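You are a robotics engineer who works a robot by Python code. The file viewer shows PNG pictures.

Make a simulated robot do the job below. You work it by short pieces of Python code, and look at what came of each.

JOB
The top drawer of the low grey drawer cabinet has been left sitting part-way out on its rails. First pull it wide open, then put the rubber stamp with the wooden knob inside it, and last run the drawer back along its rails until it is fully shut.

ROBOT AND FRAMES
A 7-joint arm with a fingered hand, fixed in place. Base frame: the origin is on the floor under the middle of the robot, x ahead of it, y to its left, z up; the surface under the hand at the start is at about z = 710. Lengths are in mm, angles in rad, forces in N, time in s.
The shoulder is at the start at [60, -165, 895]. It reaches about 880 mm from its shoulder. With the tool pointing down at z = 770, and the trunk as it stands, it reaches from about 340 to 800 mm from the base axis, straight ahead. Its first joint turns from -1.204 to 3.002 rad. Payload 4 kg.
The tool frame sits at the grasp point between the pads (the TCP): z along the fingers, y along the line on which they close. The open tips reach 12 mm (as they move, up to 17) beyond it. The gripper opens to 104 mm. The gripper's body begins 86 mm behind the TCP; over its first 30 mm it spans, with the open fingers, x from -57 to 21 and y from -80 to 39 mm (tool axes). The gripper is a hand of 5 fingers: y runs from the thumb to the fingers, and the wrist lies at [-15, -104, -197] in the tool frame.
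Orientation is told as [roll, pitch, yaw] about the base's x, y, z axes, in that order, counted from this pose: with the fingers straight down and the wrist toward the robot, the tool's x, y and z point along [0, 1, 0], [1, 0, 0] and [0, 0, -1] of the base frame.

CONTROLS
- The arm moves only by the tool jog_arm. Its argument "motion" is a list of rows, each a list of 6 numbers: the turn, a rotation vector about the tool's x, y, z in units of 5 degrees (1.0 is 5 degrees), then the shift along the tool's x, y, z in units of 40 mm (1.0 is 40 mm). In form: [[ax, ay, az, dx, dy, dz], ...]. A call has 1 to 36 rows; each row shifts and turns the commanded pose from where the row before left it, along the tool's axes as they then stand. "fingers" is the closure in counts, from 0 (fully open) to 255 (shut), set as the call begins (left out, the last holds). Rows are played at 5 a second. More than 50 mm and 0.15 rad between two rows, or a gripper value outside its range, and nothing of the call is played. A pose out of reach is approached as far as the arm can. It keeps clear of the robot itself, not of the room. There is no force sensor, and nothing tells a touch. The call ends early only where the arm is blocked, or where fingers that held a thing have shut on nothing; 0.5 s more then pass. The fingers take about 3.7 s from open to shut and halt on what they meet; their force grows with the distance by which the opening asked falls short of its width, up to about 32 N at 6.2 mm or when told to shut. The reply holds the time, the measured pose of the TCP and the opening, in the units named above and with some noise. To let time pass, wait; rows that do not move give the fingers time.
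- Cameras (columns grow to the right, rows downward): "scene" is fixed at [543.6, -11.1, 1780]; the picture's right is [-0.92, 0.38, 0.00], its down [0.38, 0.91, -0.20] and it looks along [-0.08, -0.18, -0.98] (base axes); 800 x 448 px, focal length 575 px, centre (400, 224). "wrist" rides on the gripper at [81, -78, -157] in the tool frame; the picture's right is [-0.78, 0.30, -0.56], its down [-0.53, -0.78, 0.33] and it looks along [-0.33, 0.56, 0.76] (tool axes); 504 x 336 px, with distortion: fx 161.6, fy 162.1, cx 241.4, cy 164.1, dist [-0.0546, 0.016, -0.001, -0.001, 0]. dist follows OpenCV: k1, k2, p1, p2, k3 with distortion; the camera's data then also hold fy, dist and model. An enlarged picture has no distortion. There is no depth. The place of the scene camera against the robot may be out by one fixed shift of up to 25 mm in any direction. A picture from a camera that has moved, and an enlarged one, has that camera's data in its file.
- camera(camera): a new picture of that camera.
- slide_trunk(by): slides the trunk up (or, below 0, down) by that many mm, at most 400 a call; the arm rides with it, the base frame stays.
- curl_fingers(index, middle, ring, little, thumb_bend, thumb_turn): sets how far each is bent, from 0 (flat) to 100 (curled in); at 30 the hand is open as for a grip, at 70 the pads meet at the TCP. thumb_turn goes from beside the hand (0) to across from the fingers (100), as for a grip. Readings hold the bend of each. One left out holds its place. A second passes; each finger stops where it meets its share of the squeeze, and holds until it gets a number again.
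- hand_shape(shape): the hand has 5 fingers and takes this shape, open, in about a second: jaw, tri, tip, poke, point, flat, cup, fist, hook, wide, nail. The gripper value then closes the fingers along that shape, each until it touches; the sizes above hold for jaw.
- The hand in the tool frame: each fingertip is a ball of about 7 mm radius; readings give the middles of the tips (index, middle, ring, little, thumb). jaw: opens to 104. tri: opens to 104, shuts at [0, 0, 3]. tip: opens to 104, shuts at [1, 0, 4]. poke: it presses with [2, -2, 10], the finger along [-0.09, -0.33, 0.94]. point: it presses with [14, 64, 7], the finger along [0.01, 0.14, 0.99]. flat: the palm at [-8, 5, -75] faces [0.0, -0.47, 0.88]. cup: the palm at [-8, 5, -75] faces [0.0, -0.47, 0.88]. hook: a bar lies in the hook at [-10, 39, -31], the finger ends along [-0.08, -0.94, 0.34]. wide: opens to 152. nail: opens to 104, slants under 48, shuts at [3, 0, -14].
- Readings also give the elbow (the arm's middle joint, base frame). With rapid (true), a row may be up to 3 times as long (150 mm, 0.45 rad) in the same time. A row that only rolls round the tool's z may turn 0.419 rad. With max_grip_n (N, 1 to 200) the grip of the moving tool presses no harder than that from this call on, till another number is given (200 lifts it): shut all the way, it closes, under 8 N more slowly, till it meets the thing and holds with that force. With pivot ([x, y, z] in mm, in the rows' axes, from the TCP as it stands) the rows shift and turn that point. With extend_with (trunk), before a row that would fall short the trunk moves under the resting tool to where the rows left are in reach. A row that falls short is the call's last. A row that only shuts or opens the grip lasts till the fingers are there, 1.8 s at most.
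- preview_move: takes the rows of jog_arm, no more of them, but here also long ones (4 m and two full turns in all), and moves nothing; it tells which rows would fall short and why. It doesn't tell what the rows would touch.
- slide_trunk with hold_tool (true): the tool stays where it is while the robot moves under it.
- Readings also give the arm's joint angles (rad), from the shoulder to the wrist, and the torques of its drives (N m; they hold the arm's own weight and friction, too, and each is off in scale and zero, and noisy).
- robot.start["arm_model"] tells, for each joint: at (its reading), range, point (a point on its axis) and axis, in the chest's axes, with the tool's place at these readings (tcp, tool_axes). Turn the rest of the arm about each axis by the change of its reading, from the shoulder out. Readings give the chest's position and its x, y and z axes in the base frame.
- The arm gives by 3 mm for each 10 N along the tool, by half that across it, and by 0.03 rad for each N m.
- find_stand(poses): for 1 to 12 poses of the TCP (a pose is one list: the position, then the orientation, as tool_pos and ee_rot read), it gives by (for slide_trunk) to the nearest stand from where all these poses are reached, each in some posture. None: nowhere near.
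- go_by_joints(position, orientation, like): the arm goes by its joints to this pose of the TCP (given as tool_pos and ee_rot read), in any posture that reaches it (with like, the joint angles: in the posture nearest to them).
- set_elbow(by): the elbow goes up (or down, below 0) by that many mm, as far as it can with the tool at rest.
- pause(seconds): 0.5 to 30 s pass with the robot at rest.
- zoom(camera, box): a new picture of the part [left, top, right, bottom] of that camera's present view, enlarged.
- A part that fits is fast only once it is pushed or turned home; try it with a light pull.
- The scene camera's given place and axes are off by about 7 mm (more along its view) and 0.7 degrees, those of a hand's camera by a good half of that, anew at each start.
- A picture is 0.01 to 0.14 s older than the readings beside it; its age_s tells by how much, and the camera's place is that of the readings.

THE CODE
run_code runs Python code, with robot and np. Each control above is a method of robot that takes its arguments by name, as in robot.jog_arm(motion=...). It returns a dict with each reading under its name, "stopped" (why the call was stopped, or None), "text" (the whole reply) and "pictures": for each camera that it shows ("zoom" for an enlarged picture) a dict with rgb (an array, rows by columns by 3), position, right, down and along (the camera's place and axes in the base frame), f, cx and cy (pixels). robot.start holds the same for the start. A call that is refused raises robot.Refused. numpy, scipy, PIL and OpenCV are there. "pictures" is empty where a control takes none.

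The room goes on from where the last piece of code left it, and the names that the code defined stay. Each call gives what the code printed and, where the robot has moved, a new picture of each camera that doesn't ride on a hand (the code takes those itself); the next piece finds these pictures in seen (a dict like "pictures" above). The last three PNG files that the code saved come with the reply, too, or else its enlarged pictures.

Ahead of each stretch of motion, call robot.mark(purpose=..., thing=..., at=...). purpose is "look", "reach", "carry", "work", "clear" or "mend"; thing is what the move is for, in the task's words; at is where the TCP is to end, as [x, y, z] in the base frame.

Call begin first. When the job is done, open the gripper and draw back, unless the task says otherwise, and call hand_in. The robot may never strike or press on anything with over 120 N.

Request:
begin()

```text
The code runs in /workdir/runs/start0.
time_s: 0.0
tool_pos: [625.5, -14.6, 984.7]
ee_rot: [0.002, 0.001, 0.001]
grip_width: 103.8
shape: jaw
bend: [30.0, 30.0, 30.0, 30.0, 30.0, 97.0]
fingertips: [[5.8, 58.5, 2.6], [-11.1, 59.0, 3.4], [-27.9, 59.2, -0.7], [-43.9, 57.2, -19.0], [0.1, -59.2, 2.8]]
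joint angles: [1.99, 0.342, -1.323, 1.251, -1.827, 1.66, -2.271]
joint torques: [20.83, 0.05, 8.73, -2.46, -0.83, -0.13, -0.14]
elbow: [358.7, -259.6, 1032.9]
trunk travel left (down, up): [-390.0, 520.0]
chest position: [3.5, -1.6, 894.5]
chest axes: [[1.0, 0.0, -0.0031], [0.0, 1.0, 0.0016], [0.0031, -0.0016, 1.0]]
at 0 s; pictures: scene
```

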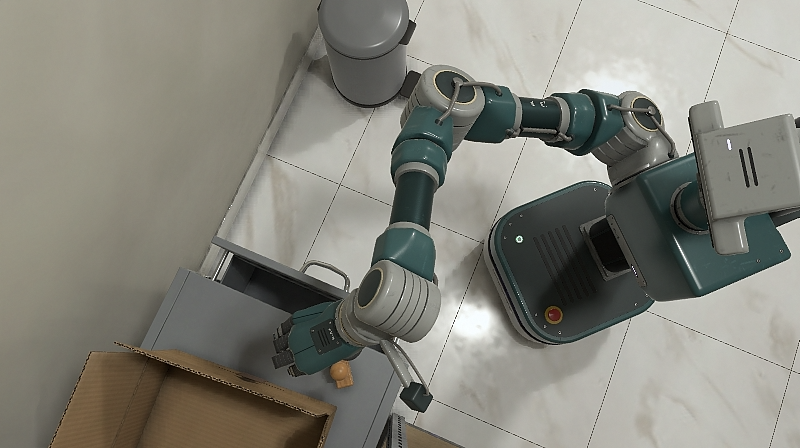

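```python
from PIL import Image
import json
print({k:v for k,v in robot.start.items() if k not in('pictures','text')})
def cam(p): return {k:v for k,v in p.items() if k!='rgb'}
S0=robot.start['pictures']['scene'];print(cam(S0))
r=robot.camera(camera='wrist');W0=r['pictures']['wrist'];print(cam(W0))
Image.fromarray(W0['rgb']).resize((1512,1008),Image.LANCZOS).save('w0.png')
r=robot.zoom(camera='scene',box=[130,200,450,448]);Z0=r['pictures']['zoom'];print(cam(Z0),Z0['rgb'].shape)
Image.fromarray(Z0['rgb']).save('z0.png')
r=robot.zoom(camera='scene',box=[290,335,400,415]);Z1=r['pictures']['zoom'];print(cam(Z1),Z1['rgb'].shape)
Image.fromarray(Z1['rgb']).save('z1.png')
```

```text
{'stopped': None, 'time_s': 0.0, 'tool_pos': [625.5, -14.6, 984.7], 'ee_rot': [0.002, 0.001, 0.001], 'grip_width': 103.8, 'shape': 'jaw', 'bend': [30.0, 30.0, 30.0, 30.0, 30.0, 97.0], 'fingertips': [[5.8, 58.5, 2.6], [-11.1, 59.0, 3.4], [-27.9, 59.2, -0.7], [-43.9, 57.2, -19.0], [0.1, -59.2, 2.8]], 'joint angles': [1.99, 0.342, -1.323, 1.251, -1.827, 1.66, -2.271], 'joint torques': [20.83, 0.05, 8.73, -2.46, -0.83, -0.13, -0.14], 'elbow': [358.7, -259.6, 1032.9], 'trunk travel left (down, up)': [-390.0, 520.0], 'chest position': [3.5, -1.6, 894.5], 'chest axes': [[1.0, 0.0, -0.0031], [0.0, 1.0, 0.0016], [0.0031, -0.0016, 1.0]], 'arm_model': {'at': [1.98968, 0.34139, -1.32331, 1.25227, -1.82823, 1.65998, -2.27015], 'range': [[-1.15192, 2.96706], [-0.40143, 2.56563], [-2.56563, 2.56563], [0.03491, 2.51327], [-2.86234, 2.86234], [-2.00713, 2.00713], [-3.00197, 3.00197]], 'point': [[57.2, -93.5, 0.2], [57.2, -163.5, 0.4], [144.9, -197.6, 39.8], [353.4, -258.9, 138.8], [415.2, -192.8, 190.9], [514.2, -26.6, 290.6], [547.5, -26.6, 246.8]], 'axis': [[0.0, -1.0, 0.0016], [0.4095, -0.0015, -0.9123], [0.8597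, -0.3342, 0.3864], [-0.4719, -0.2295, 0.8513], [0.4552, 0.7635, 0.4581], [-0.6101, 0.6422, -0.4641], [0.6054, 0.0, -0.7959]], 'slides': [False, False, False, False, False, False, False], 'tcp': [619.5, -11.7, 93.8], 'tool_axes': [[-0.0016, 1.0, -0.0012], [1.0, 0.0016, 0.0045], [0.0045, -0.0012, -1.0]]}}
{'position': array([ 543.6,  -11.1, 1780. ]), 'right': array([-0.9231,  0.3846,  0.    ]), 'down': array([ 0.377 ,  0.905 , -0.1968]), 'along': array([-0.0757, -0.1817, -0.9804]), 'f': 574.7, 'cx': 400.0, 'cy': 224.0, 'age_s': 0.036}
{'position': array([ 548.3,   66.9, 1141.4]), 'right': array([ 0.2973, -0.7763,  0.556 ]), 'down': array([-0.7765, -0.5354, -0.3323]), 'along': array([ 0.5556, -0.3329, -0.7619]), 'f': 161.6, 'cx': 241.4, 'cy': 164.1, 'fy': 162.1, 'dist': array([-0.0546,  0.016 , -0.001 , -0.001 ,  0.    ]), 'model': 'radial', 'age_s': 0.044}
{'position': array([ 543.6,  -11.1, 1780. ]), 'right': array([-0.9231,  0.3846,  0.    ]), 'down': array([ 0.377 ,  0.905 , -0.1968]), 'along': array([-0.0757, -0.1817, -0.9804]), 'f': 1038.3, 'cx': 598.7, 'cy': 43.4, 'age_s': 0.036} (448, 800, 3)
{'position': array([ 543.6,  -11.1, 1780. ]), 'right': array([-0.9231,  0.3846,  0.    ]), 'down': array([ 0.377 ,  0.905 , -0.1968]), 'along': array([-0.0757, -0.1817, -0.9804]), 'f': 3218.6, 'cx': 708.0, 'cy': -621.6, 'age_s': 0.036} (448, 800, 3)
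at 0 s; pictures: w0.png, z0.png, z1.png
```

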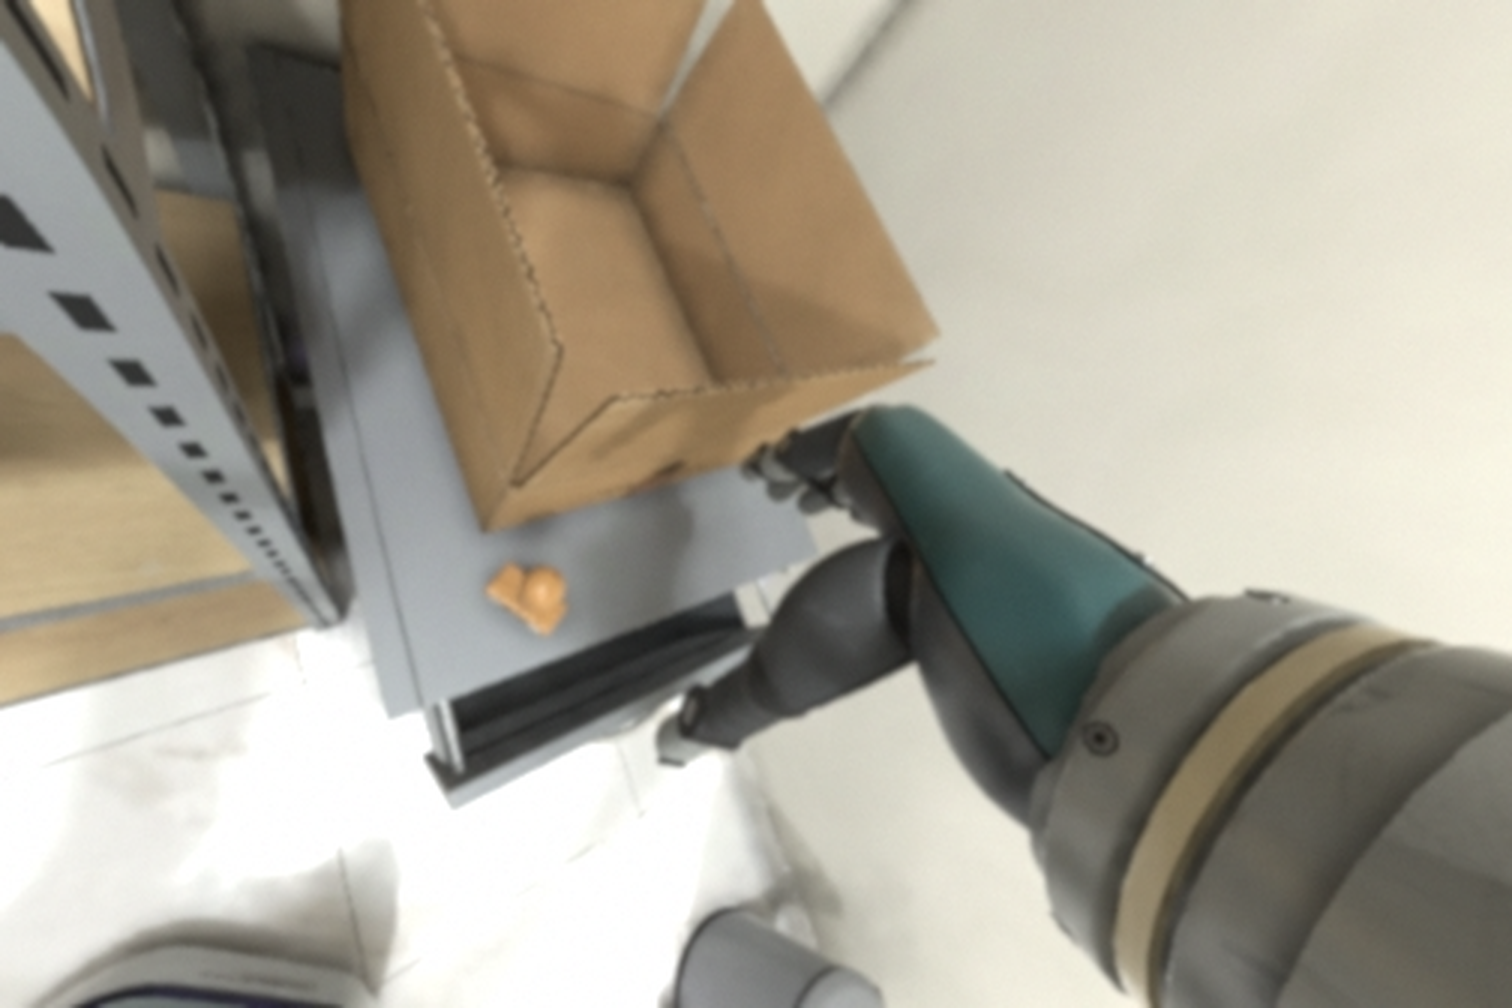

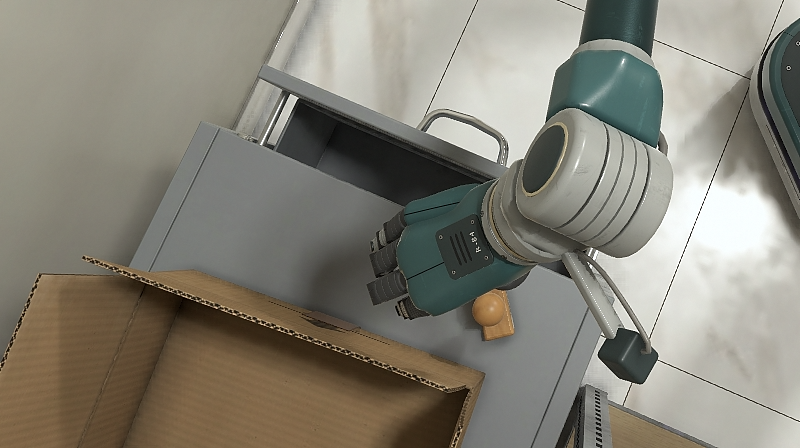

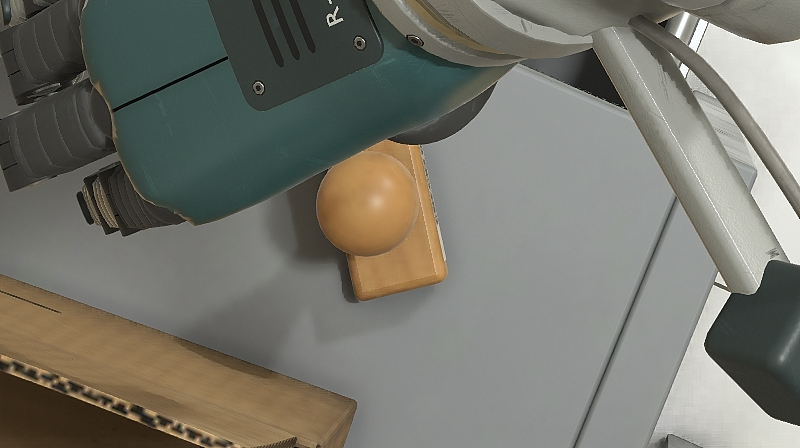

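```python
import cv2
from scipy.spatial.transform import Rotation as Rot
np.set_printoptions(precision=3,suppress=True,linewidth=160)
def ray(p,u,v):
    if 'dist' in p and p['dist'] is not None:
        K=np.array([[p['f'],0,p['cx']],[0,p.get('fy',p['f']),p['cy']],[0,0,1]])
        x,y=cv2.undistortPointsIter(np.array([[[u,v]]],float),K,np.array(p['dist'],float),None,None,(3,100,1e-9))[0,0]
    else: x,y=(u-p['cx'])/p['f'],(v-p['cy'])/p.get('fy',p['f'])
    d=np.array(p['along'])+x*np.array(p['right'])+y*np.array(p['down'])
    return np.array(p['position'],float),d/np.linalg.norm(d)
def onz(p,u,v,z):
    o,d=ray(p,u,v);return o+d*(z-o[2])/d[2]
def tri(*obs):
    A=np.zeros((3,3));b=np.zeros(3);rs=[ray(*o) for o in obs]
    for o,d in rs:
        M=np.eye(3)-np.outer(d,d);A+=M;b+=M@o
    X=np.linalg.solve(A,b);return X,[round(float(np.linalg.norm(np.cross(X-o,d))),1) for o,d in rs]
def proj(p,X):
    d=np.array(X,float)-p['position'];z=d@p['along'];x=d@p['right']/z;y=d@p['down']/z
    if 'dist' in p and p['dist'] is not None:
        k1,k2,p1,p2,k3=p['dist'];r2=x*x+y*y;g=1+k1*r2+k2*r2*r2
        x,y=x*g+2*p1*x*y+p2*(r2+2*x*x),y*g+p1*(r2+2*y*y)+2*p2*x*y
    return np.array([p['cx']+p['f']*x,p['cy']+p.get('fy',p['f'])*y])
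def zoom(c,box,name,s=1):
    p=robot.zoom(camera=c,box=box)['pictures']['zoom'];im=Image.fromarray(p['rgb'])
    if s!=1: im=im.resize((im.width*s,im.height*s),Image.LANCZOS)
    im.save(name);return p
Z2=zoom('scene',[170,220,370,332],'z2.png',2)
Z3=zoom('wrist',[115,165,285,278],'z3.png',3)
Z4=zoom('wrist',[140,175,215,225],'z4.png',2)
print(cam(Z3),Z3['rgb'].shape,cam(Z4))
```

```text
{'position': array([ 548.3,   66.9, 1141.4]), 'right': array([ 0.297, -0.776,  0.556]), 'down': array([-0.776, -0.535, -0.332]), 'along': array([ 0.556, -0.333, -0.762]), 'f': 454.6, 'cx': 374.0, 'cy': -2.6, 'age_s': 0.044} (332, 504, 3) {'position': array([ 548.3,   66.9, 1141.4]), 'right': array([ 0.297, -0.776,  0.556]), 'down': array([-0.776, -0.535, -0.332]), 'along': array([ 0.556, -0.333, -0.762]), 'f': 1042.1, 'cx': 672.3, 'cy': -70.5, 'age_s': 0.044}
at 0 s; pictures: z2.png, z3.png, z4.png
```

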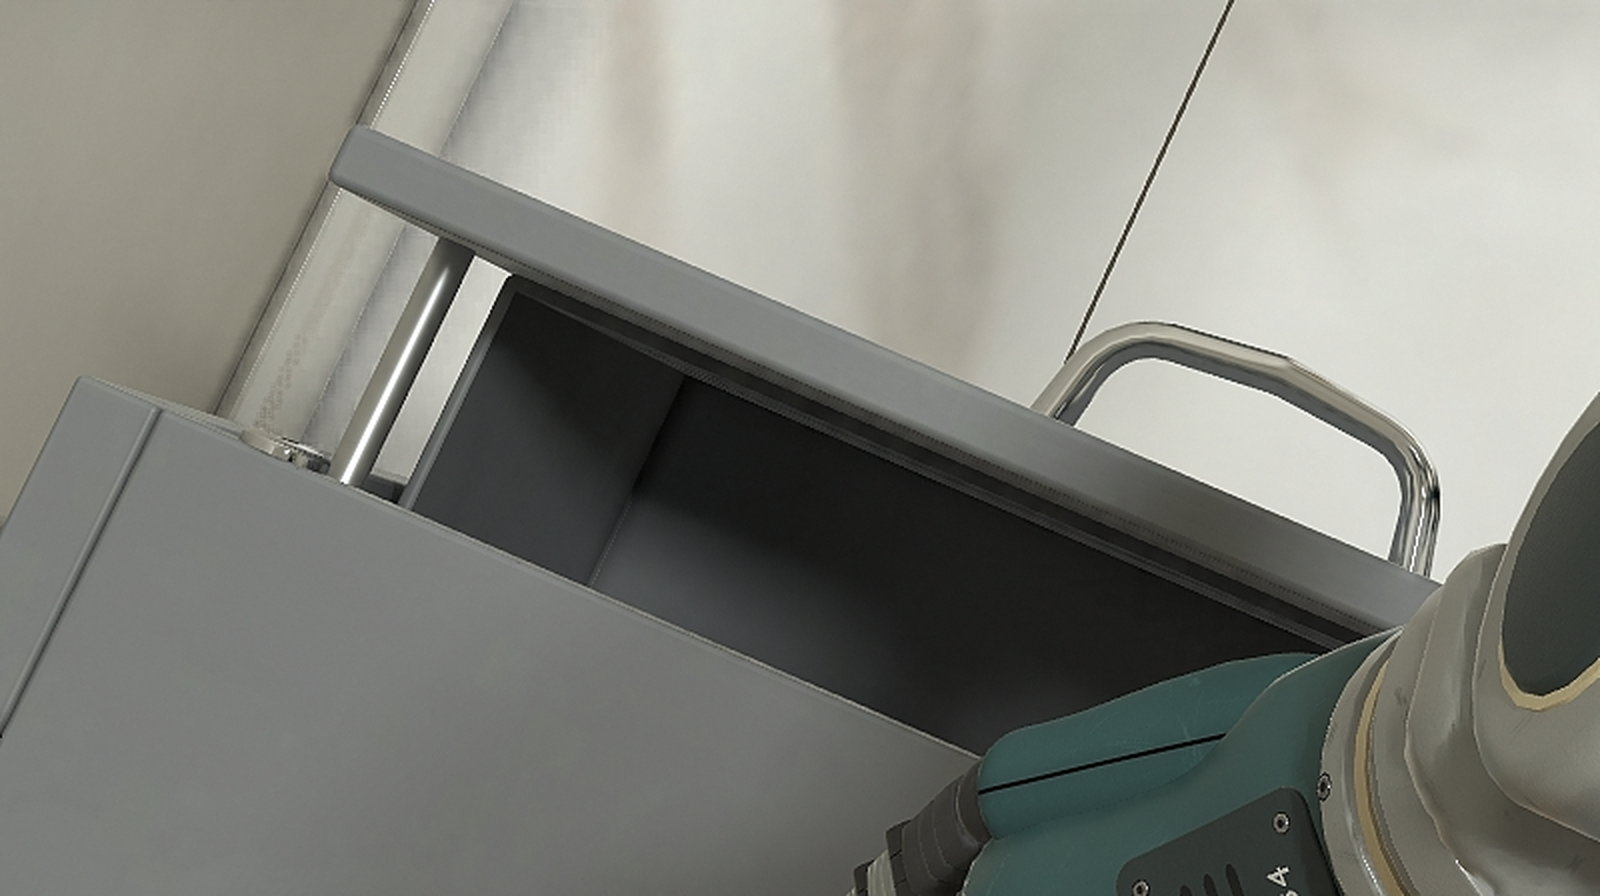

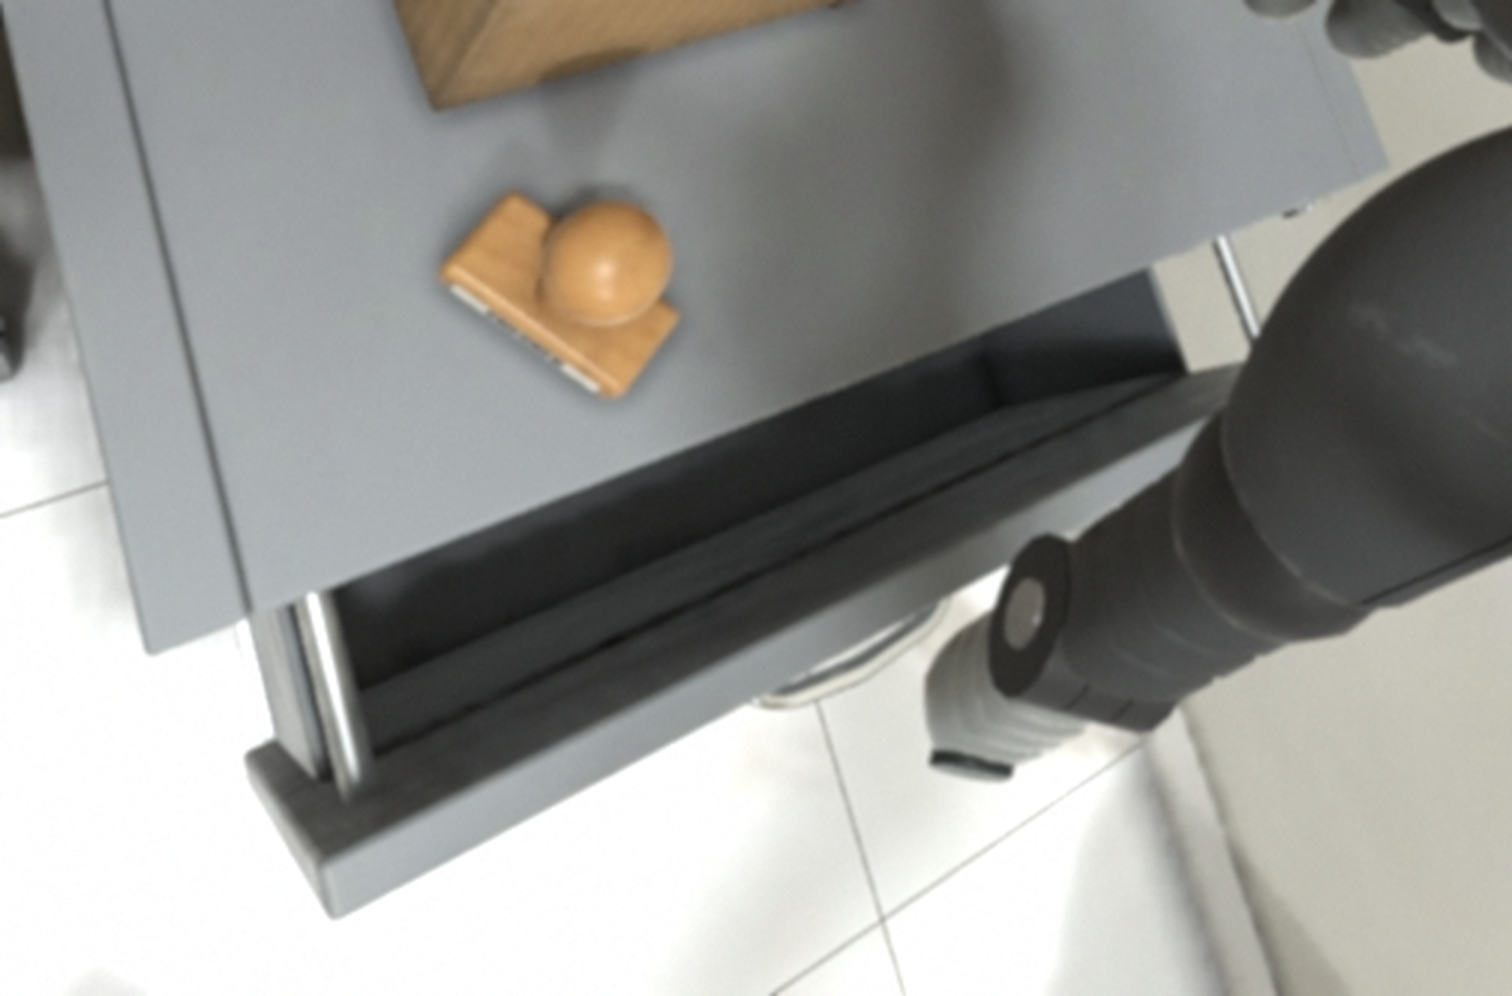

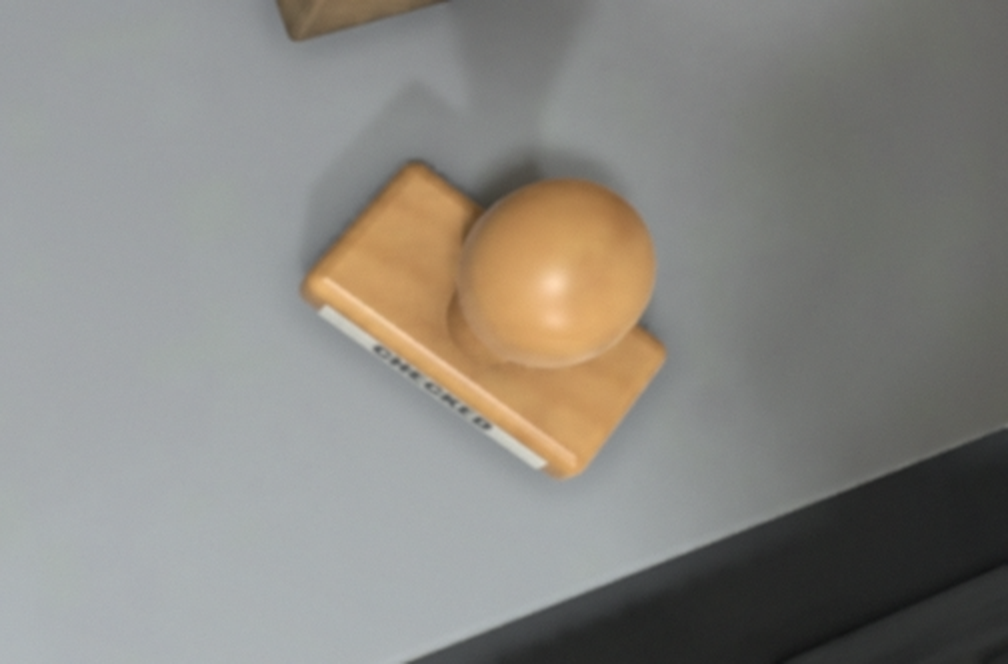

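```python
print('corner',tri((Z2,40,188),(Z3,1388/3,55)),onz(Z2,40,188,710),onz(Z3,1388/3,55,710))
print('carton',tri((Z1,357,402),(Z3,146,110/3)),onz(Z1,357,402,710),onz(Z3,146,110/3,710))
print('knob',tri((Z1,367,204),(Z4,278.5,136.5)),onz(Z1,367,204,765),onz(Z4,278.5,136.5,765))
print('st c1',onz(Z1,440,275,730),onz(Z4,310/2,290/2,730))
print('st c2',onz(Z1,358,300,730),onz(Z4,415/2,160/2,730))
print('st c3,4',onz(Z4,670/2,350/2,730),onz(Z4,575/2,475/2,730))
print('near corner',onz(Z3,148/3,655/3,710), onz(Z3,250/3,612/3,710))
print('edge scene',onz(Z2,490,379,710),onz(Z1,525,62,710),onz(Z1,625,108,710))
print('side scene',onz(Z1,675,200,710),onz(Z1,573,446,710),onz(Z1,718,275,710),onz(Z1,645,446,710))
print('side wrist',onz(Z3,108/3,0,710),onz(Z3,250/3,612/3,710))
for z in (710,700,690):
  print(z,'front top far scene',onz(Z2,356/2,124/2,z),onz(Z2,328/2,178/2,z),onz(Z2,1440/2,582/2,z))
  print(z,'front top near wrist',onz(Z3,336/3,919/3,z),onz(Z3,322/3,865/3,z),onz(Z3,1005/3,565/3,z))
for z in (680,660,640,620):
  print(z,'handle',[onz(Z2,u/2,v/2,z) for u,v in[(1055,415),(1140,338),(1285,372),(1410,460),(1412,570)]], onz(Z3,860/3,672/3,z))
print('knob d',101/3218.6*np.linalg.norm(onz(Z1,367,204,765)-Z1['position']), )
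print('floor', onz(Z3,884/3,918/3,0), onz(S0,341,184,0))
```

```text
corner (array([ 882.32 , -296.015,  686.669]), [3.4, 3.4]) [ 872.458 -291.962  710.   ] [ 867.837 -275.554  710.   ]
carton (array([702.831,  65.099, 647.87 ]), [6.8, 6.8]) [692.215  54.734 710.   ] [685.216  71.014 710.   ]
knob (array([671.139,   1.469, 692.226]), [3.2, 3.2]) [660.573  -1.556 765.   ] [653.1    13.997 765.   ]
st c1 [651.299  27.828 730.   ] [640.291  45.241 730.   ]
st c2 [677.924  24.966 730.   ] [669.189  42.021 730.   ]
st c3,4 [659.782 -16.886 730.   ] [631.83  -12.061 730.   ]
near corner [537.159  54.262 710.   ] [552.591  39.738 710.   ]
edge scene [ 709.135 -128.248  710.   ] [603.115 -22.985 710.   ] [578.637   3.023 710.   ]
side scene [574.746  36.006 710.   ] [633.716  93.635 710.   ] [570.941  62.905 710.   ] [612.586 102.439 710.   ]
side wrist [669.275 155.301 710.   ] [552.591  39.738 710.   ]
710 front top far scene [ 793.369 -323.86   710.   ] [ 803.682 -314.141  710.   ] [ 596.57  -125.039  710.   ]
710 front top near wrist [501.    -15.325 710.   ] [509.914  -6.122 710.   ] [ 641.002 -156.339  710.   ]
700 front top far scene [ 795.703 -326.783  700.   ] [ 806.112 -316.973  700.   ] [ 597.065 -126.104  700.   ]
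700 front top near wrist [499.904 -17.231 700.   ] [509.024  -7.815 700.   ] [ 643.151 -161.514  700.   ]
690 front top far scene [ 798.038 -329.706  690.   ] [ 808.543 -319.806  690.   ] [ 597.561 -127.168  690.   ]
690 front top near wrist [498.807 -19.137 690.   ] [508.135  -9.508 690.   ] [ 645.3   -166.689  690.   ]
680 handle [array([ 668.632, -200.884,  680.   ]), array([ 643.162, -210.422,  680.   ]), array([ 613.915, -189.322,  680.   ]), array([ 593.956, -158.057,  680.   ]), array([ 603.167, -133.45 ,  680.   ])] [ 598.007 -134.12   680.   ]
660 handle [array([ 670.905, -204.335,  660.   ]), array([ 644.972, -214.046,  660.   ]), array([ 615.193, -192.563,  660.   ]), array([ 594.872, -160.729,  660.   ]), array([ 604.25 , -135.674,  660.   ])] [ 600.161 -142.834  660.   ]
640 handle [array([ 673.178, -207.785,  640.   ]), array([ 646.783, -217.67 ,  640.   ]), array([ 616.472, -195.803,  640.   ]), array([ 595.788, -163.401,  640.   ]), array([ 605.333, -137.899,  640.   ])] [ 602.316 -151.547  640.   ]
620 handle [array([ 675.451, -211.236,  620.   ]), array([ 648.593, -221.294,  620.   ]), array([ 617.75 , -199.044,  620.   ]), array([ 596.703, -166.073,  620.   ]), array([ 606.416, -140.124,  620.   ])] [ 604.471 -160.261  620.   ]
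knob d 32.0630155977017
floor [ 523.672 -523.4      0.   ] [ 530.394 -534.351    0.   ]
at 0 s; pictures: none, as the robot has not moved
```

```python
n=np.array([1,1,0])/2**.5;t=np.array([-1,1,0])/2**.5;ez=np.array([0,0,1.])
C=np.array([n,t,ez])  # base -> cabinet coords (n,t,z)
def onplane(p,u,v,nn,c):
    o,d=ray(p,u,v);return o+d*(c-o@nn)/(d@nn)
for z in (690,685,680):
    a=C@onz(Z3,322/3,865/3,z);print(a, C@onplane(Z3,247/3,755/3,n,a[0]), C@onplane(Z3,247/3,755/3,t,a[1]), C@onz(Z3,336/3,919/3,z))
print('back corner',C@onz(W0,250/3,42/3,710), 'cam',C@W0['position'],C@S0['position'])
Z5=zoom('wrist',[190,222,235,252],'z5.png',2)
Z6=zoom('wrist',[0,0,330,220],'z6.png',3)
Z7=zoom('scene',[280,245,380,301],'z7.png',1)
```

```text
[ 352.583 -366.028  690.   ] [ 352.583 -366.632  395.055] [ 354.48  -366.028  412.232] [ 339.178 -366.242  690.   ]
[ 351.67  -366.312  685.   ] [ 351.67  -366.923  386.788] [ 353.588 -366.312  404.155] [ 338.116 -366.528  685.   ]
[ 350.756 -366.596  680.   ] [ 350.756 -367.213  378.521] [ 352.696 -366.596  396.079] [ 337.055 -366.815  680.   ]
back corner [1032.888 -348.726  710.   ] cam [ 435.012 -340.401 1141.4  ] [ 376.534 -392.232 1780.   ]
at 0 s; pictures: z5.png, z6.png, z7.png
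```

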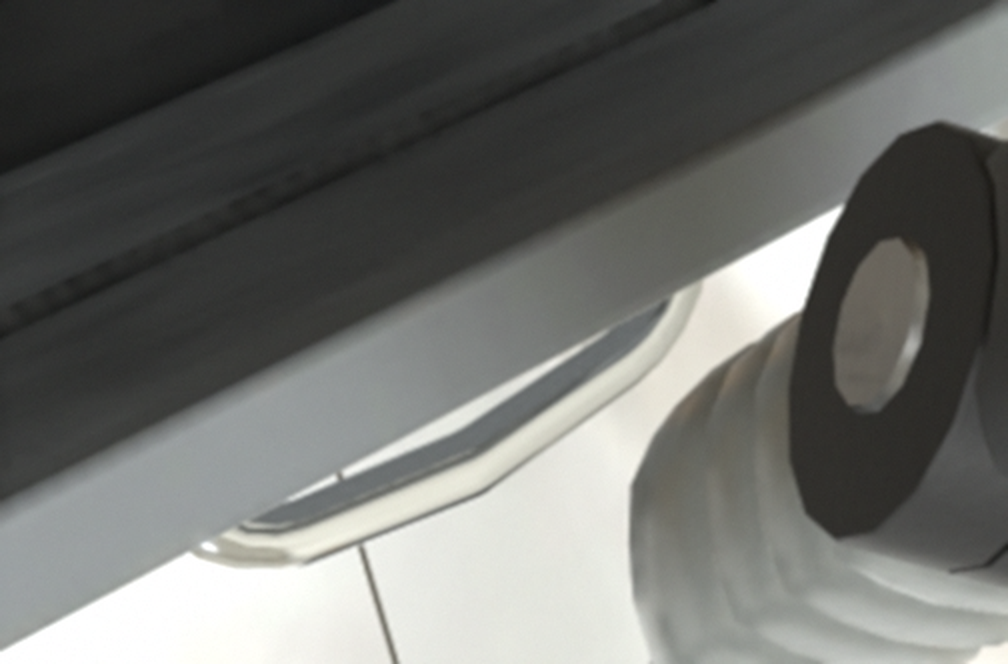

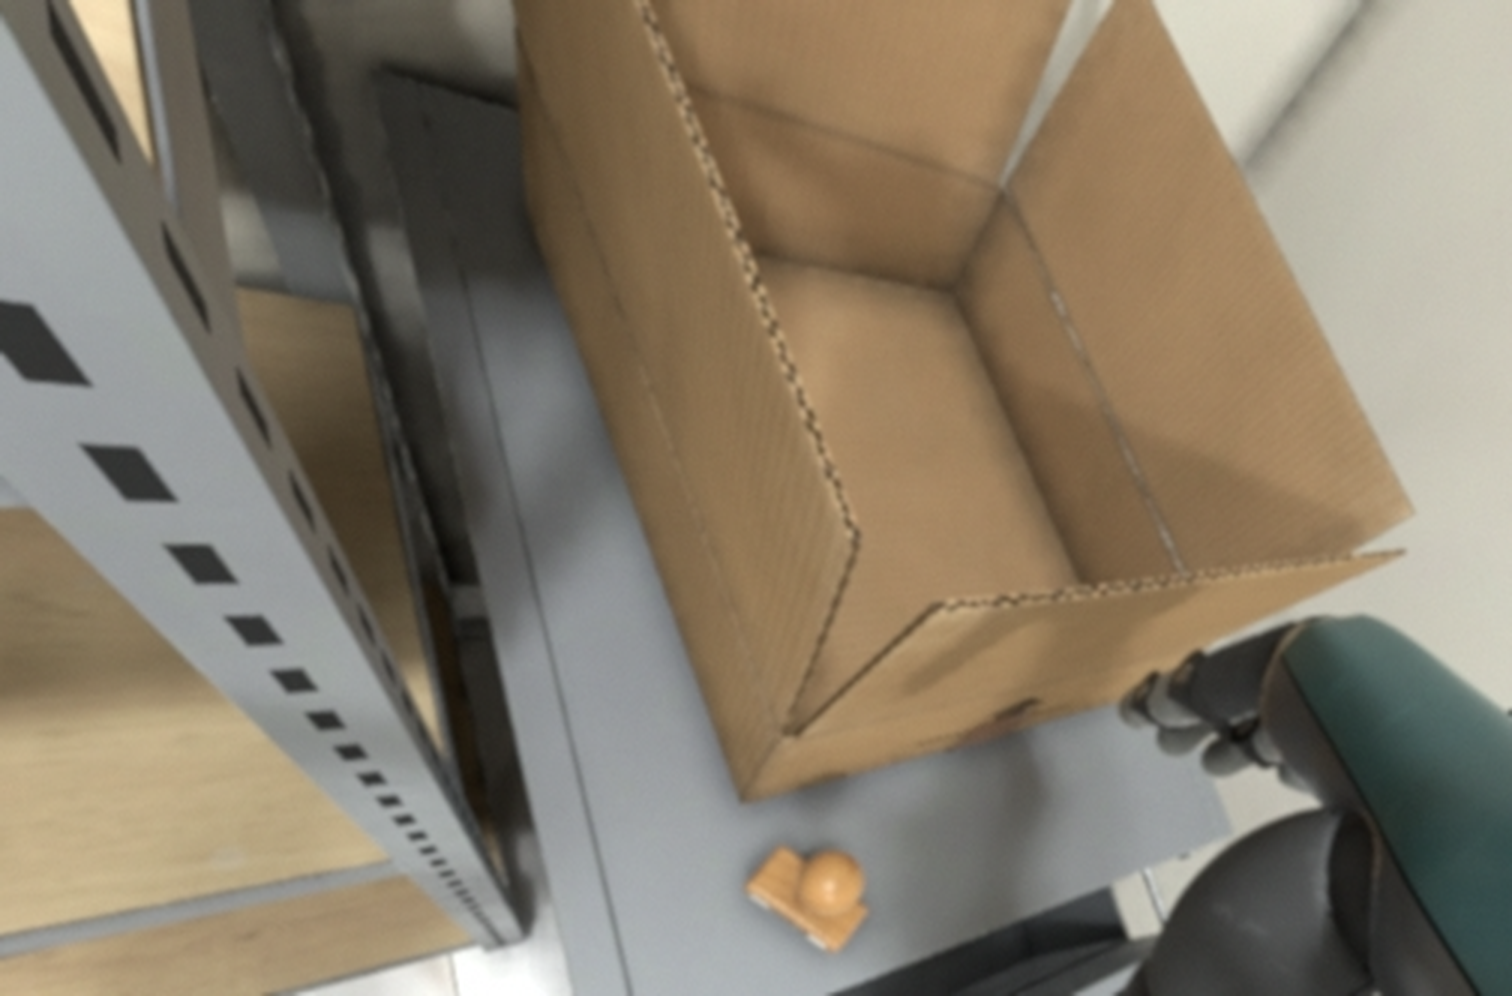

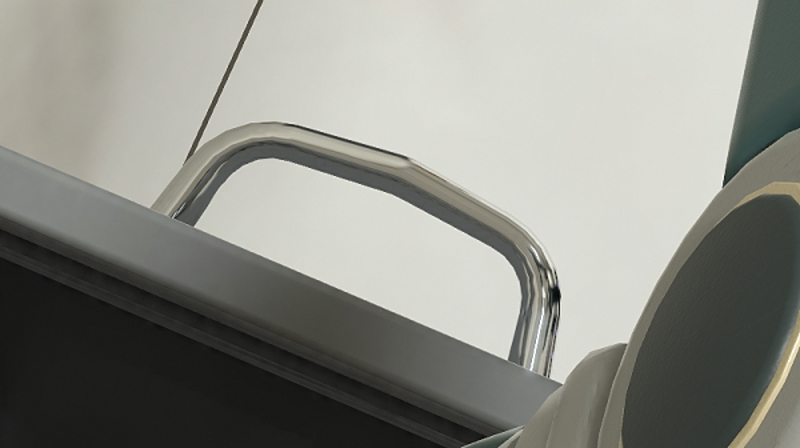

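```python
print('far corner wrist',C@onz(Z3,1388/3,55,710),'scene',C@onz(Z2,40,188,710))
print('near side wrist',C@onz(Z3,148/3,655/3,710),'scene',C@onz(Z1,718,275,710))
for tt in (-575,-580,-585): print('handle mid',C@onplane(Z5,475/2,462/2,t,tt))
off=np.array([-7,16,0])
for z in (600,570,540):
    print(z,[C@(onz(Z7,u,v,z)+off) for u,v in[(402,176),(410,157),(395,196),(194,225),(240,165),(520,280),(508,358)]])
# drawer inner corner (scene): top (518,292) bottom (636,492) in z2 x2
for z in (600,580,560,540,520,500): print('top',z,C@(onz(Z2,518/2,292/2,z)+off), C@onz(Z3,1180/3,375/3,z))
for z in (460,440,420,400): print('bot',z,C@(onz(Z2,636/2,492/2,z)+off), C@onz(Z3,1003/3,408/3,z))
def sh(p):
    q=dict(p);q['position']=p['position']+off;return q
for nm,a,b in [('flap far',(83,258),(1403,552)),('flap near',(447,390),(935,607)),('carton top corner',(472,388),(790,735)),('side flap',(40,275),(1415,512))]:
    X,e=tri((sh(Z0),*a),(Z6,b[0]/3,b[1]/3));print(nm,X,C@X,e)
print('post foot',C@onz(Z6,525/3,935/3,0),C@onz(Z6,495/3,948/3,0))
print('post scene',[C@(onz(Z0,585,387,z)+off) for z in (0,)],[C@(onz(Z0,607,395,z)+off) for z in (0,)])
print('bin',C@onz(S0,370,70,0), 'base',C@onz(S0,484,252,150),C@onz(S0,530,345,150),C@onz(S0,505,215,250))
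```

```text
far corner wrist [ 418.807 -808.5    710.   ] scene [ 410.473 -823.369  710.   ]
near side wrist [ 418.198 -341.46   710.   ] scene [ 448.196 -359.236  710.   ]
handle mid [ 295.566 -575.     534.687]
handle mid [ 292.594 -580.     521.757]
handle mid [ 289.622 -585.     508.826]
600 [array([ 302.291, -564.79 ,  600.   ]), array([ 296.993, -564.866,  600.   ]), array([ 307.718, -564.372,  600.   ]), array([ 334.274, -609.182,  600.   ]), array([ 315.595, -604.589,  600.   ]), array([ 315.319, -525.966,  600.   ]), array([ 334.806, -520.855,  600.   ])]
570 [array([ 300.241, -569.591,  570.   ]), array([ 294.809, -569.669,  570.   ]), array([ 305.807, -569.162,  570.   ]), array([ 333.037, -615.111,  570.   ]), array([ 313.884, -610.401,  570.   ]), array([ 313.6 , -529.78,  570.  ]), array([ 333.583, -524.538,  570.   ])]
540 [array([ 298.192, -574.391,  540.   ]), array([ 292.625, -574.471,  540.   ]), array([ 303.896, -573.951,  540.   ]), array([ 331.801, -621.04 ,  540.   ]), array([ 312.173, -616.214,  540.   ]), array([ 311.882, -533.593,  540.   ]), array([ 332.361, -528.222,  540.   ])]
top 600 [ 357.585 -756.442  600.   ] [ 358.632 -739.323  600.   ]
top 580 [ 357.156 -762.89   580.   ] [ 355.81 -754.06  580.  ]
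top 560 [ 356.727 -769.339  560.   ] [ 352.988 -768.797  560.   ]
top 540 [ 356.298 -775.788  540.   ] [ 350.167 -783.533  540.   ]
top 520 [ 355.869 -782.236  520.   ] [ 347.345 -798.27   520.   ]
top 500 [ 355.44  -788.685  500.   ] [ 344.524 -813.007  500.   ]
bot 460 [ 393.971 -745.184  460.   ] [ 363.414 -721.596  460.   ]
bot 440 [ 394.138 -750.778  440.   ] [ 361.313 -732.784  440.   ]
bot 420 [ 394.306 -756.372  420.   ] [ 359.211 -743.973  420.   ]
bot 400 [ 394.474 -761.966  400.   ] [ 357.11  -755.162  400.   ]
flap far [ 901.368 -141.466  972.329] [ 537.332 -737.395  972.329] [0.6, 0.6]
flap near [679.922  55.39  970.68 ] [ 519.945 -441.611  970.68 ] [0.8, 0.8]
carton top corner [684.055  70.238 828.674] [ 533.366 -434.034  828.674] [0.1, 0.1]
side flap [ 932.011 -140.697  978.809] [ 559.543 -758.519  978.809] [0.6, 0.6]
post foot [ 591.172 -309.282    0.   ] [ 585.362 -279.552    0.   ]
post scene [array([ 592.309, -314.002,    0.   ])] [array([ 590.164, -275.893,    0.   ])]
bin [-400.667 -820.639    0.   ] base [  57.942 -263.162  150.   ] [253.257 -52.745 150.   ] [ -39.539 -254.243  250.   ]
at 0 s; pictures: none, as the robot has not moved
```

```python
from scipy.spatial.transform import Slerp
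from scipy.interpolate import CubicSpline, PchipInterpolator
R0=np.array([[0,1,0],[1,0,0],[0,0,-1.]]).T
def Rof(e): return Rot.from_euler('xyz',e).as_matrix()@R0
def eof(R): return Rot.from_matrix(R@R0.T).as_euler('xyz')
def B(a,b,c): return C.T@np.array([a,b,c],float)
def Rpitch(deg,yaw=0):  # tool z toward +n, pitched down by deg
    a=np.radians(deg);z=np.cos(a)*n-np.sin(a)*ez;y=np.sin(a)*n+np.cos(a)*ez
    return Rot.from_euler('z',yaw,degrees=True).as_matrix()@np.array([np.cross(y,z),y,z]).T
cur={'p':np.array(robot.start['tool_pos']),'R':Rof(robot.start['ee_rot'])}
def rows_of(poses,p=None,R=None):
    p=cur['p'] if p is None else p;R=cur['R'] if R is None else R;out=[]
    for q,Q in poses:
        out.append([*(Rot.from_matrix(R.T@Q).as_rotvec()/np.radians(5)),*(R.T@(q-p)/40)]);p,R=q,Q
    return [[float(v) for v in r] for r in out]
def ease(N,a=0.25):
    s=(np.arange(N)+.5)/N;v=np.minimum(1,np.minimum(s/a,(1-s)/a)*0.85+0.15);return np.cumsum(v)/v.sum()
def bez(P,Ra,Rb,N,r0=0,r1=1,a=0.25):
    from math import comb
    P=np.array(P);k=len(P)-1;u=np.linspace(0,1,400)
    X=sum(comb(k,i)*((1-u)**(k-i)*u**i)[:,None]*P[i] for i in range(k+1))
    L=np.r_[0,np.cumsum(np.linalg.norm(np.diff(X,axis=0),axis=1))];L/=L[-1]
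    sl=Slerp([0,1],Rot.from_matrix([Ra,Rb]))
    return [(np.array([np.interp(s,L,X[:,j]) for j in range(3)]),sl(float(np.clip((s-r0)/(r1-r0),0,1))).as_matrix()) for s in ease(N,a)]
log=[]
def show(r):
    p=np.array(r['tool_pos']);print('t',r['time_s'],'stopped',r['stopped'],'pos',p,'cab',C@p,'err',C@(p-cur['p']),'rot err',Rot.from_matrix(Rof(r['ee_rot'])@cur['R'].T).as_rotvec(),'grip',r['grip_width'])
    print('  q',r['joint angles'],'tau',r['joint torques'],'elbow',r['elbow'],'chest',r['chest position'],'bend',r['bend'])
def go(poses,**k):
    r=robot.jog_arm(motion=rows_of(poses),**k);cur['p'],cur['R']=poses[-1];log.append(r);show(r);return r
AM=robot.start['arm_model']
def fk(q,chest,axes=None):
    T=np.eye(3);d=np.zeros(3);pts=[];axs=[]
    for i in range(7):
        a=np.array(AM['axis'][i]);pt=np.array(AM['point'][i]);pts.append(T@pt+d);axs.append(T@a)
        Q=Rot.from_rotvec(a*(q[i]-AM['at'][i])).as_matrix();d=d+T@(pt-Q@pt);T=T@Q
    A=np.array(robot.start['chest axes'] if axes is None else axes).T;c=np.array(chest)
    return A@(T@np.array(AM['tcp'])+d)+c,A@T@np.array(AM['tool_axes']).T,np.array(pts)@A.T+c,np.array(axs)@A.T
print(fk(robot.start['joint angles'],robot.start['chest position'])[:3])
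RH=Rpitch(40)
H=B(297.5,-575,538)
G=H+RH@np.array([8,0,7.])
pre=G-RH[:,2]*75
path=bez([cur['p'],B(300,-500,950),B(190,-567,720),pre],cur['R'],RH,20,0.0,0.9)
for p,R in path: print(C@p, C@(p+R@np.array([-15,-104,-197])))
rows=rows_of(path);print(np.abs(np.array(rows)).max(0))
print(robot.preview_move(motion=rows)['text'])
ext=[(G,RH)]+[(G-n*d,RH) for d in (100,200,300,400,470)]
print(robot.preview_move(motion=rows_of(path+ext))['text'])
```

```text
(array([623.366, -13.869, 986.648]), array([[-0.001,  1.   ,  0.001],
       [ 1.   ,  0.001,  0.002],
       [ 0.002,  0.001, -1.   ]]), array([[  60.701,  -95.1  ,  894.373],
       [  60.701, -165.101,  894.461],
       [ 148.492, -199.322,  933.554],
       [ 357.23 , -260.923, 1031.867],
       [ 419.285, -195.058, 1083.962],
       [ 518.833,  -29.28 , 1183.819],
       [ 551.962,  -29.169, 1139.888]]))
[ 425.194 -455.077  982.741] [ 337.398 -392.572 1178.279]
[ 413.757 -459.333  978.636] [ 320.069 -396.817 1171.417]
[ 398.107 -465.379  971.39 ] [ 296.171 -403.108 1160.02 ]
[ 378.92  -473.148  959.898] [ 266.531 -411.642 1142.753]
[ 357.058 -482.495  943.157] [ 232.246 -422.619 1118.334]
[ 335.248 -492.389  922.264] [ 197.456 -435.154 1088.359]
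[ 315.505 -501.9    899.242] [ 165.441 -448.188 1055.594]
[ 297.733 -511.002  874.508] [ 136.188 -461.67  1020.52 ]
[ 281.877 -519.671  848.356] [ 109.717 -475.547  983.499]
[ 267.93  -527.879  820.995] [  86.091 -489.757  944.814]
[ 255.936 -535.59   792.584] [  65.419 -504.223  904.699]
[ 246.001 -542.749  763.25 ] [  47.866 -518.847  863.356]
[ 238.303 -549.282  733.109] [  33.66  -533.503  820.985]
[ 233.11  -555.08   702.292] [  23.111 -548.03   777.796]
[ 230.801 -559.994  670.978] [  16.636 -562.22   734.051]
[ 231.65  -563.539  642.129] [  14.738 -574.679  693.847]
[ 234.783 -565.603  618.752] [  17.023 -580.603  665.713]
[ 238.903 -566.598  600.974] [  21.142 -581.598  647.935]
[ 242.776 -566.944  588.701] [  25.015 -581.944  635.662]
[ 245.409 -567.     581.71 ] [  27.648 -582.     628.67 ]
[0.668 0.275 0.593 0.551 0.553 0.547]
every row is in reach
fingertips at the last pose, as now bent (base frame): [[597.0, -195.0, 625.0], [610.0, -206.0, 625.0], [620.0, -220.0, 627.0], [620.0, -242.0, 638.0], [548.0, -253.0, 536.0]]
every row is in reach
fingertips at the last pose, as now bent (base frame): [[306.0, -487.0, 576.0], [319.0, -498.0, 577.0], [329.0, -512.0, 579.0], [328.0, -534.0, 590.0], [256.0, -545.0, 488.0]]
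at 0 s; pictures: scene
```

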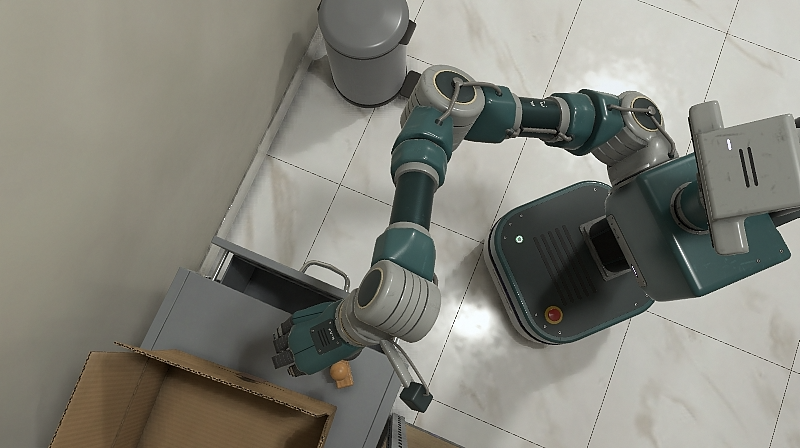

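```python
robot.mark(purpose='reach',thing='top drawer handle',at=[float(v) for v in G])
r=go(path,fingers=125)
print(r['fingertips'])
W1=robot.camera(camera='wrist')['pictures']['wrist']
Image.fromarray(W1['rgb']).resize((1512,1008),Image.LANCZOS).save('w1.png')
u,v=proj(W1,H);print(u,v)
Z8=zoom('wrist',[int(u-60),int(v-40),int(u+60),int(v+40)],'z8.png',3)
Z9=zoom('scene',[260,200,420,290],'z9.png',2)
```

```text
t 6.3 stopped None pos [ 572.4 -226.6  581.8] cab [ 244.518 -564.978  581.8  ] err [-0.891  2.022  0.09 ] rot err [-0.001  0.002  0.006] grip 52.8
  q [1.314, 1.159, -2.066, 1.522, -2.213, -0.75, -2.745] tau [14.83, 3.4, 9.33, -0.93, 0.52, -0.5, -0.18] elbow [204.0, -468.4, 846.7] chest [1.4, -4.2, 895.3] bend [50.0, 50.0, 49.0, 50.0, 50.0, 100.0]
[[6.0, 34.5, 3.6], [-11.0, 33.9, 3.9], [-26.7, 34.1, 0.2], [-42.5, 36.2, -11.7], [-0.1, -34.0, 3.8]]
220.75293222180366 205.3517968978773
at 6 s; pictures: scene, w1.png, z8.png, z9.png
```

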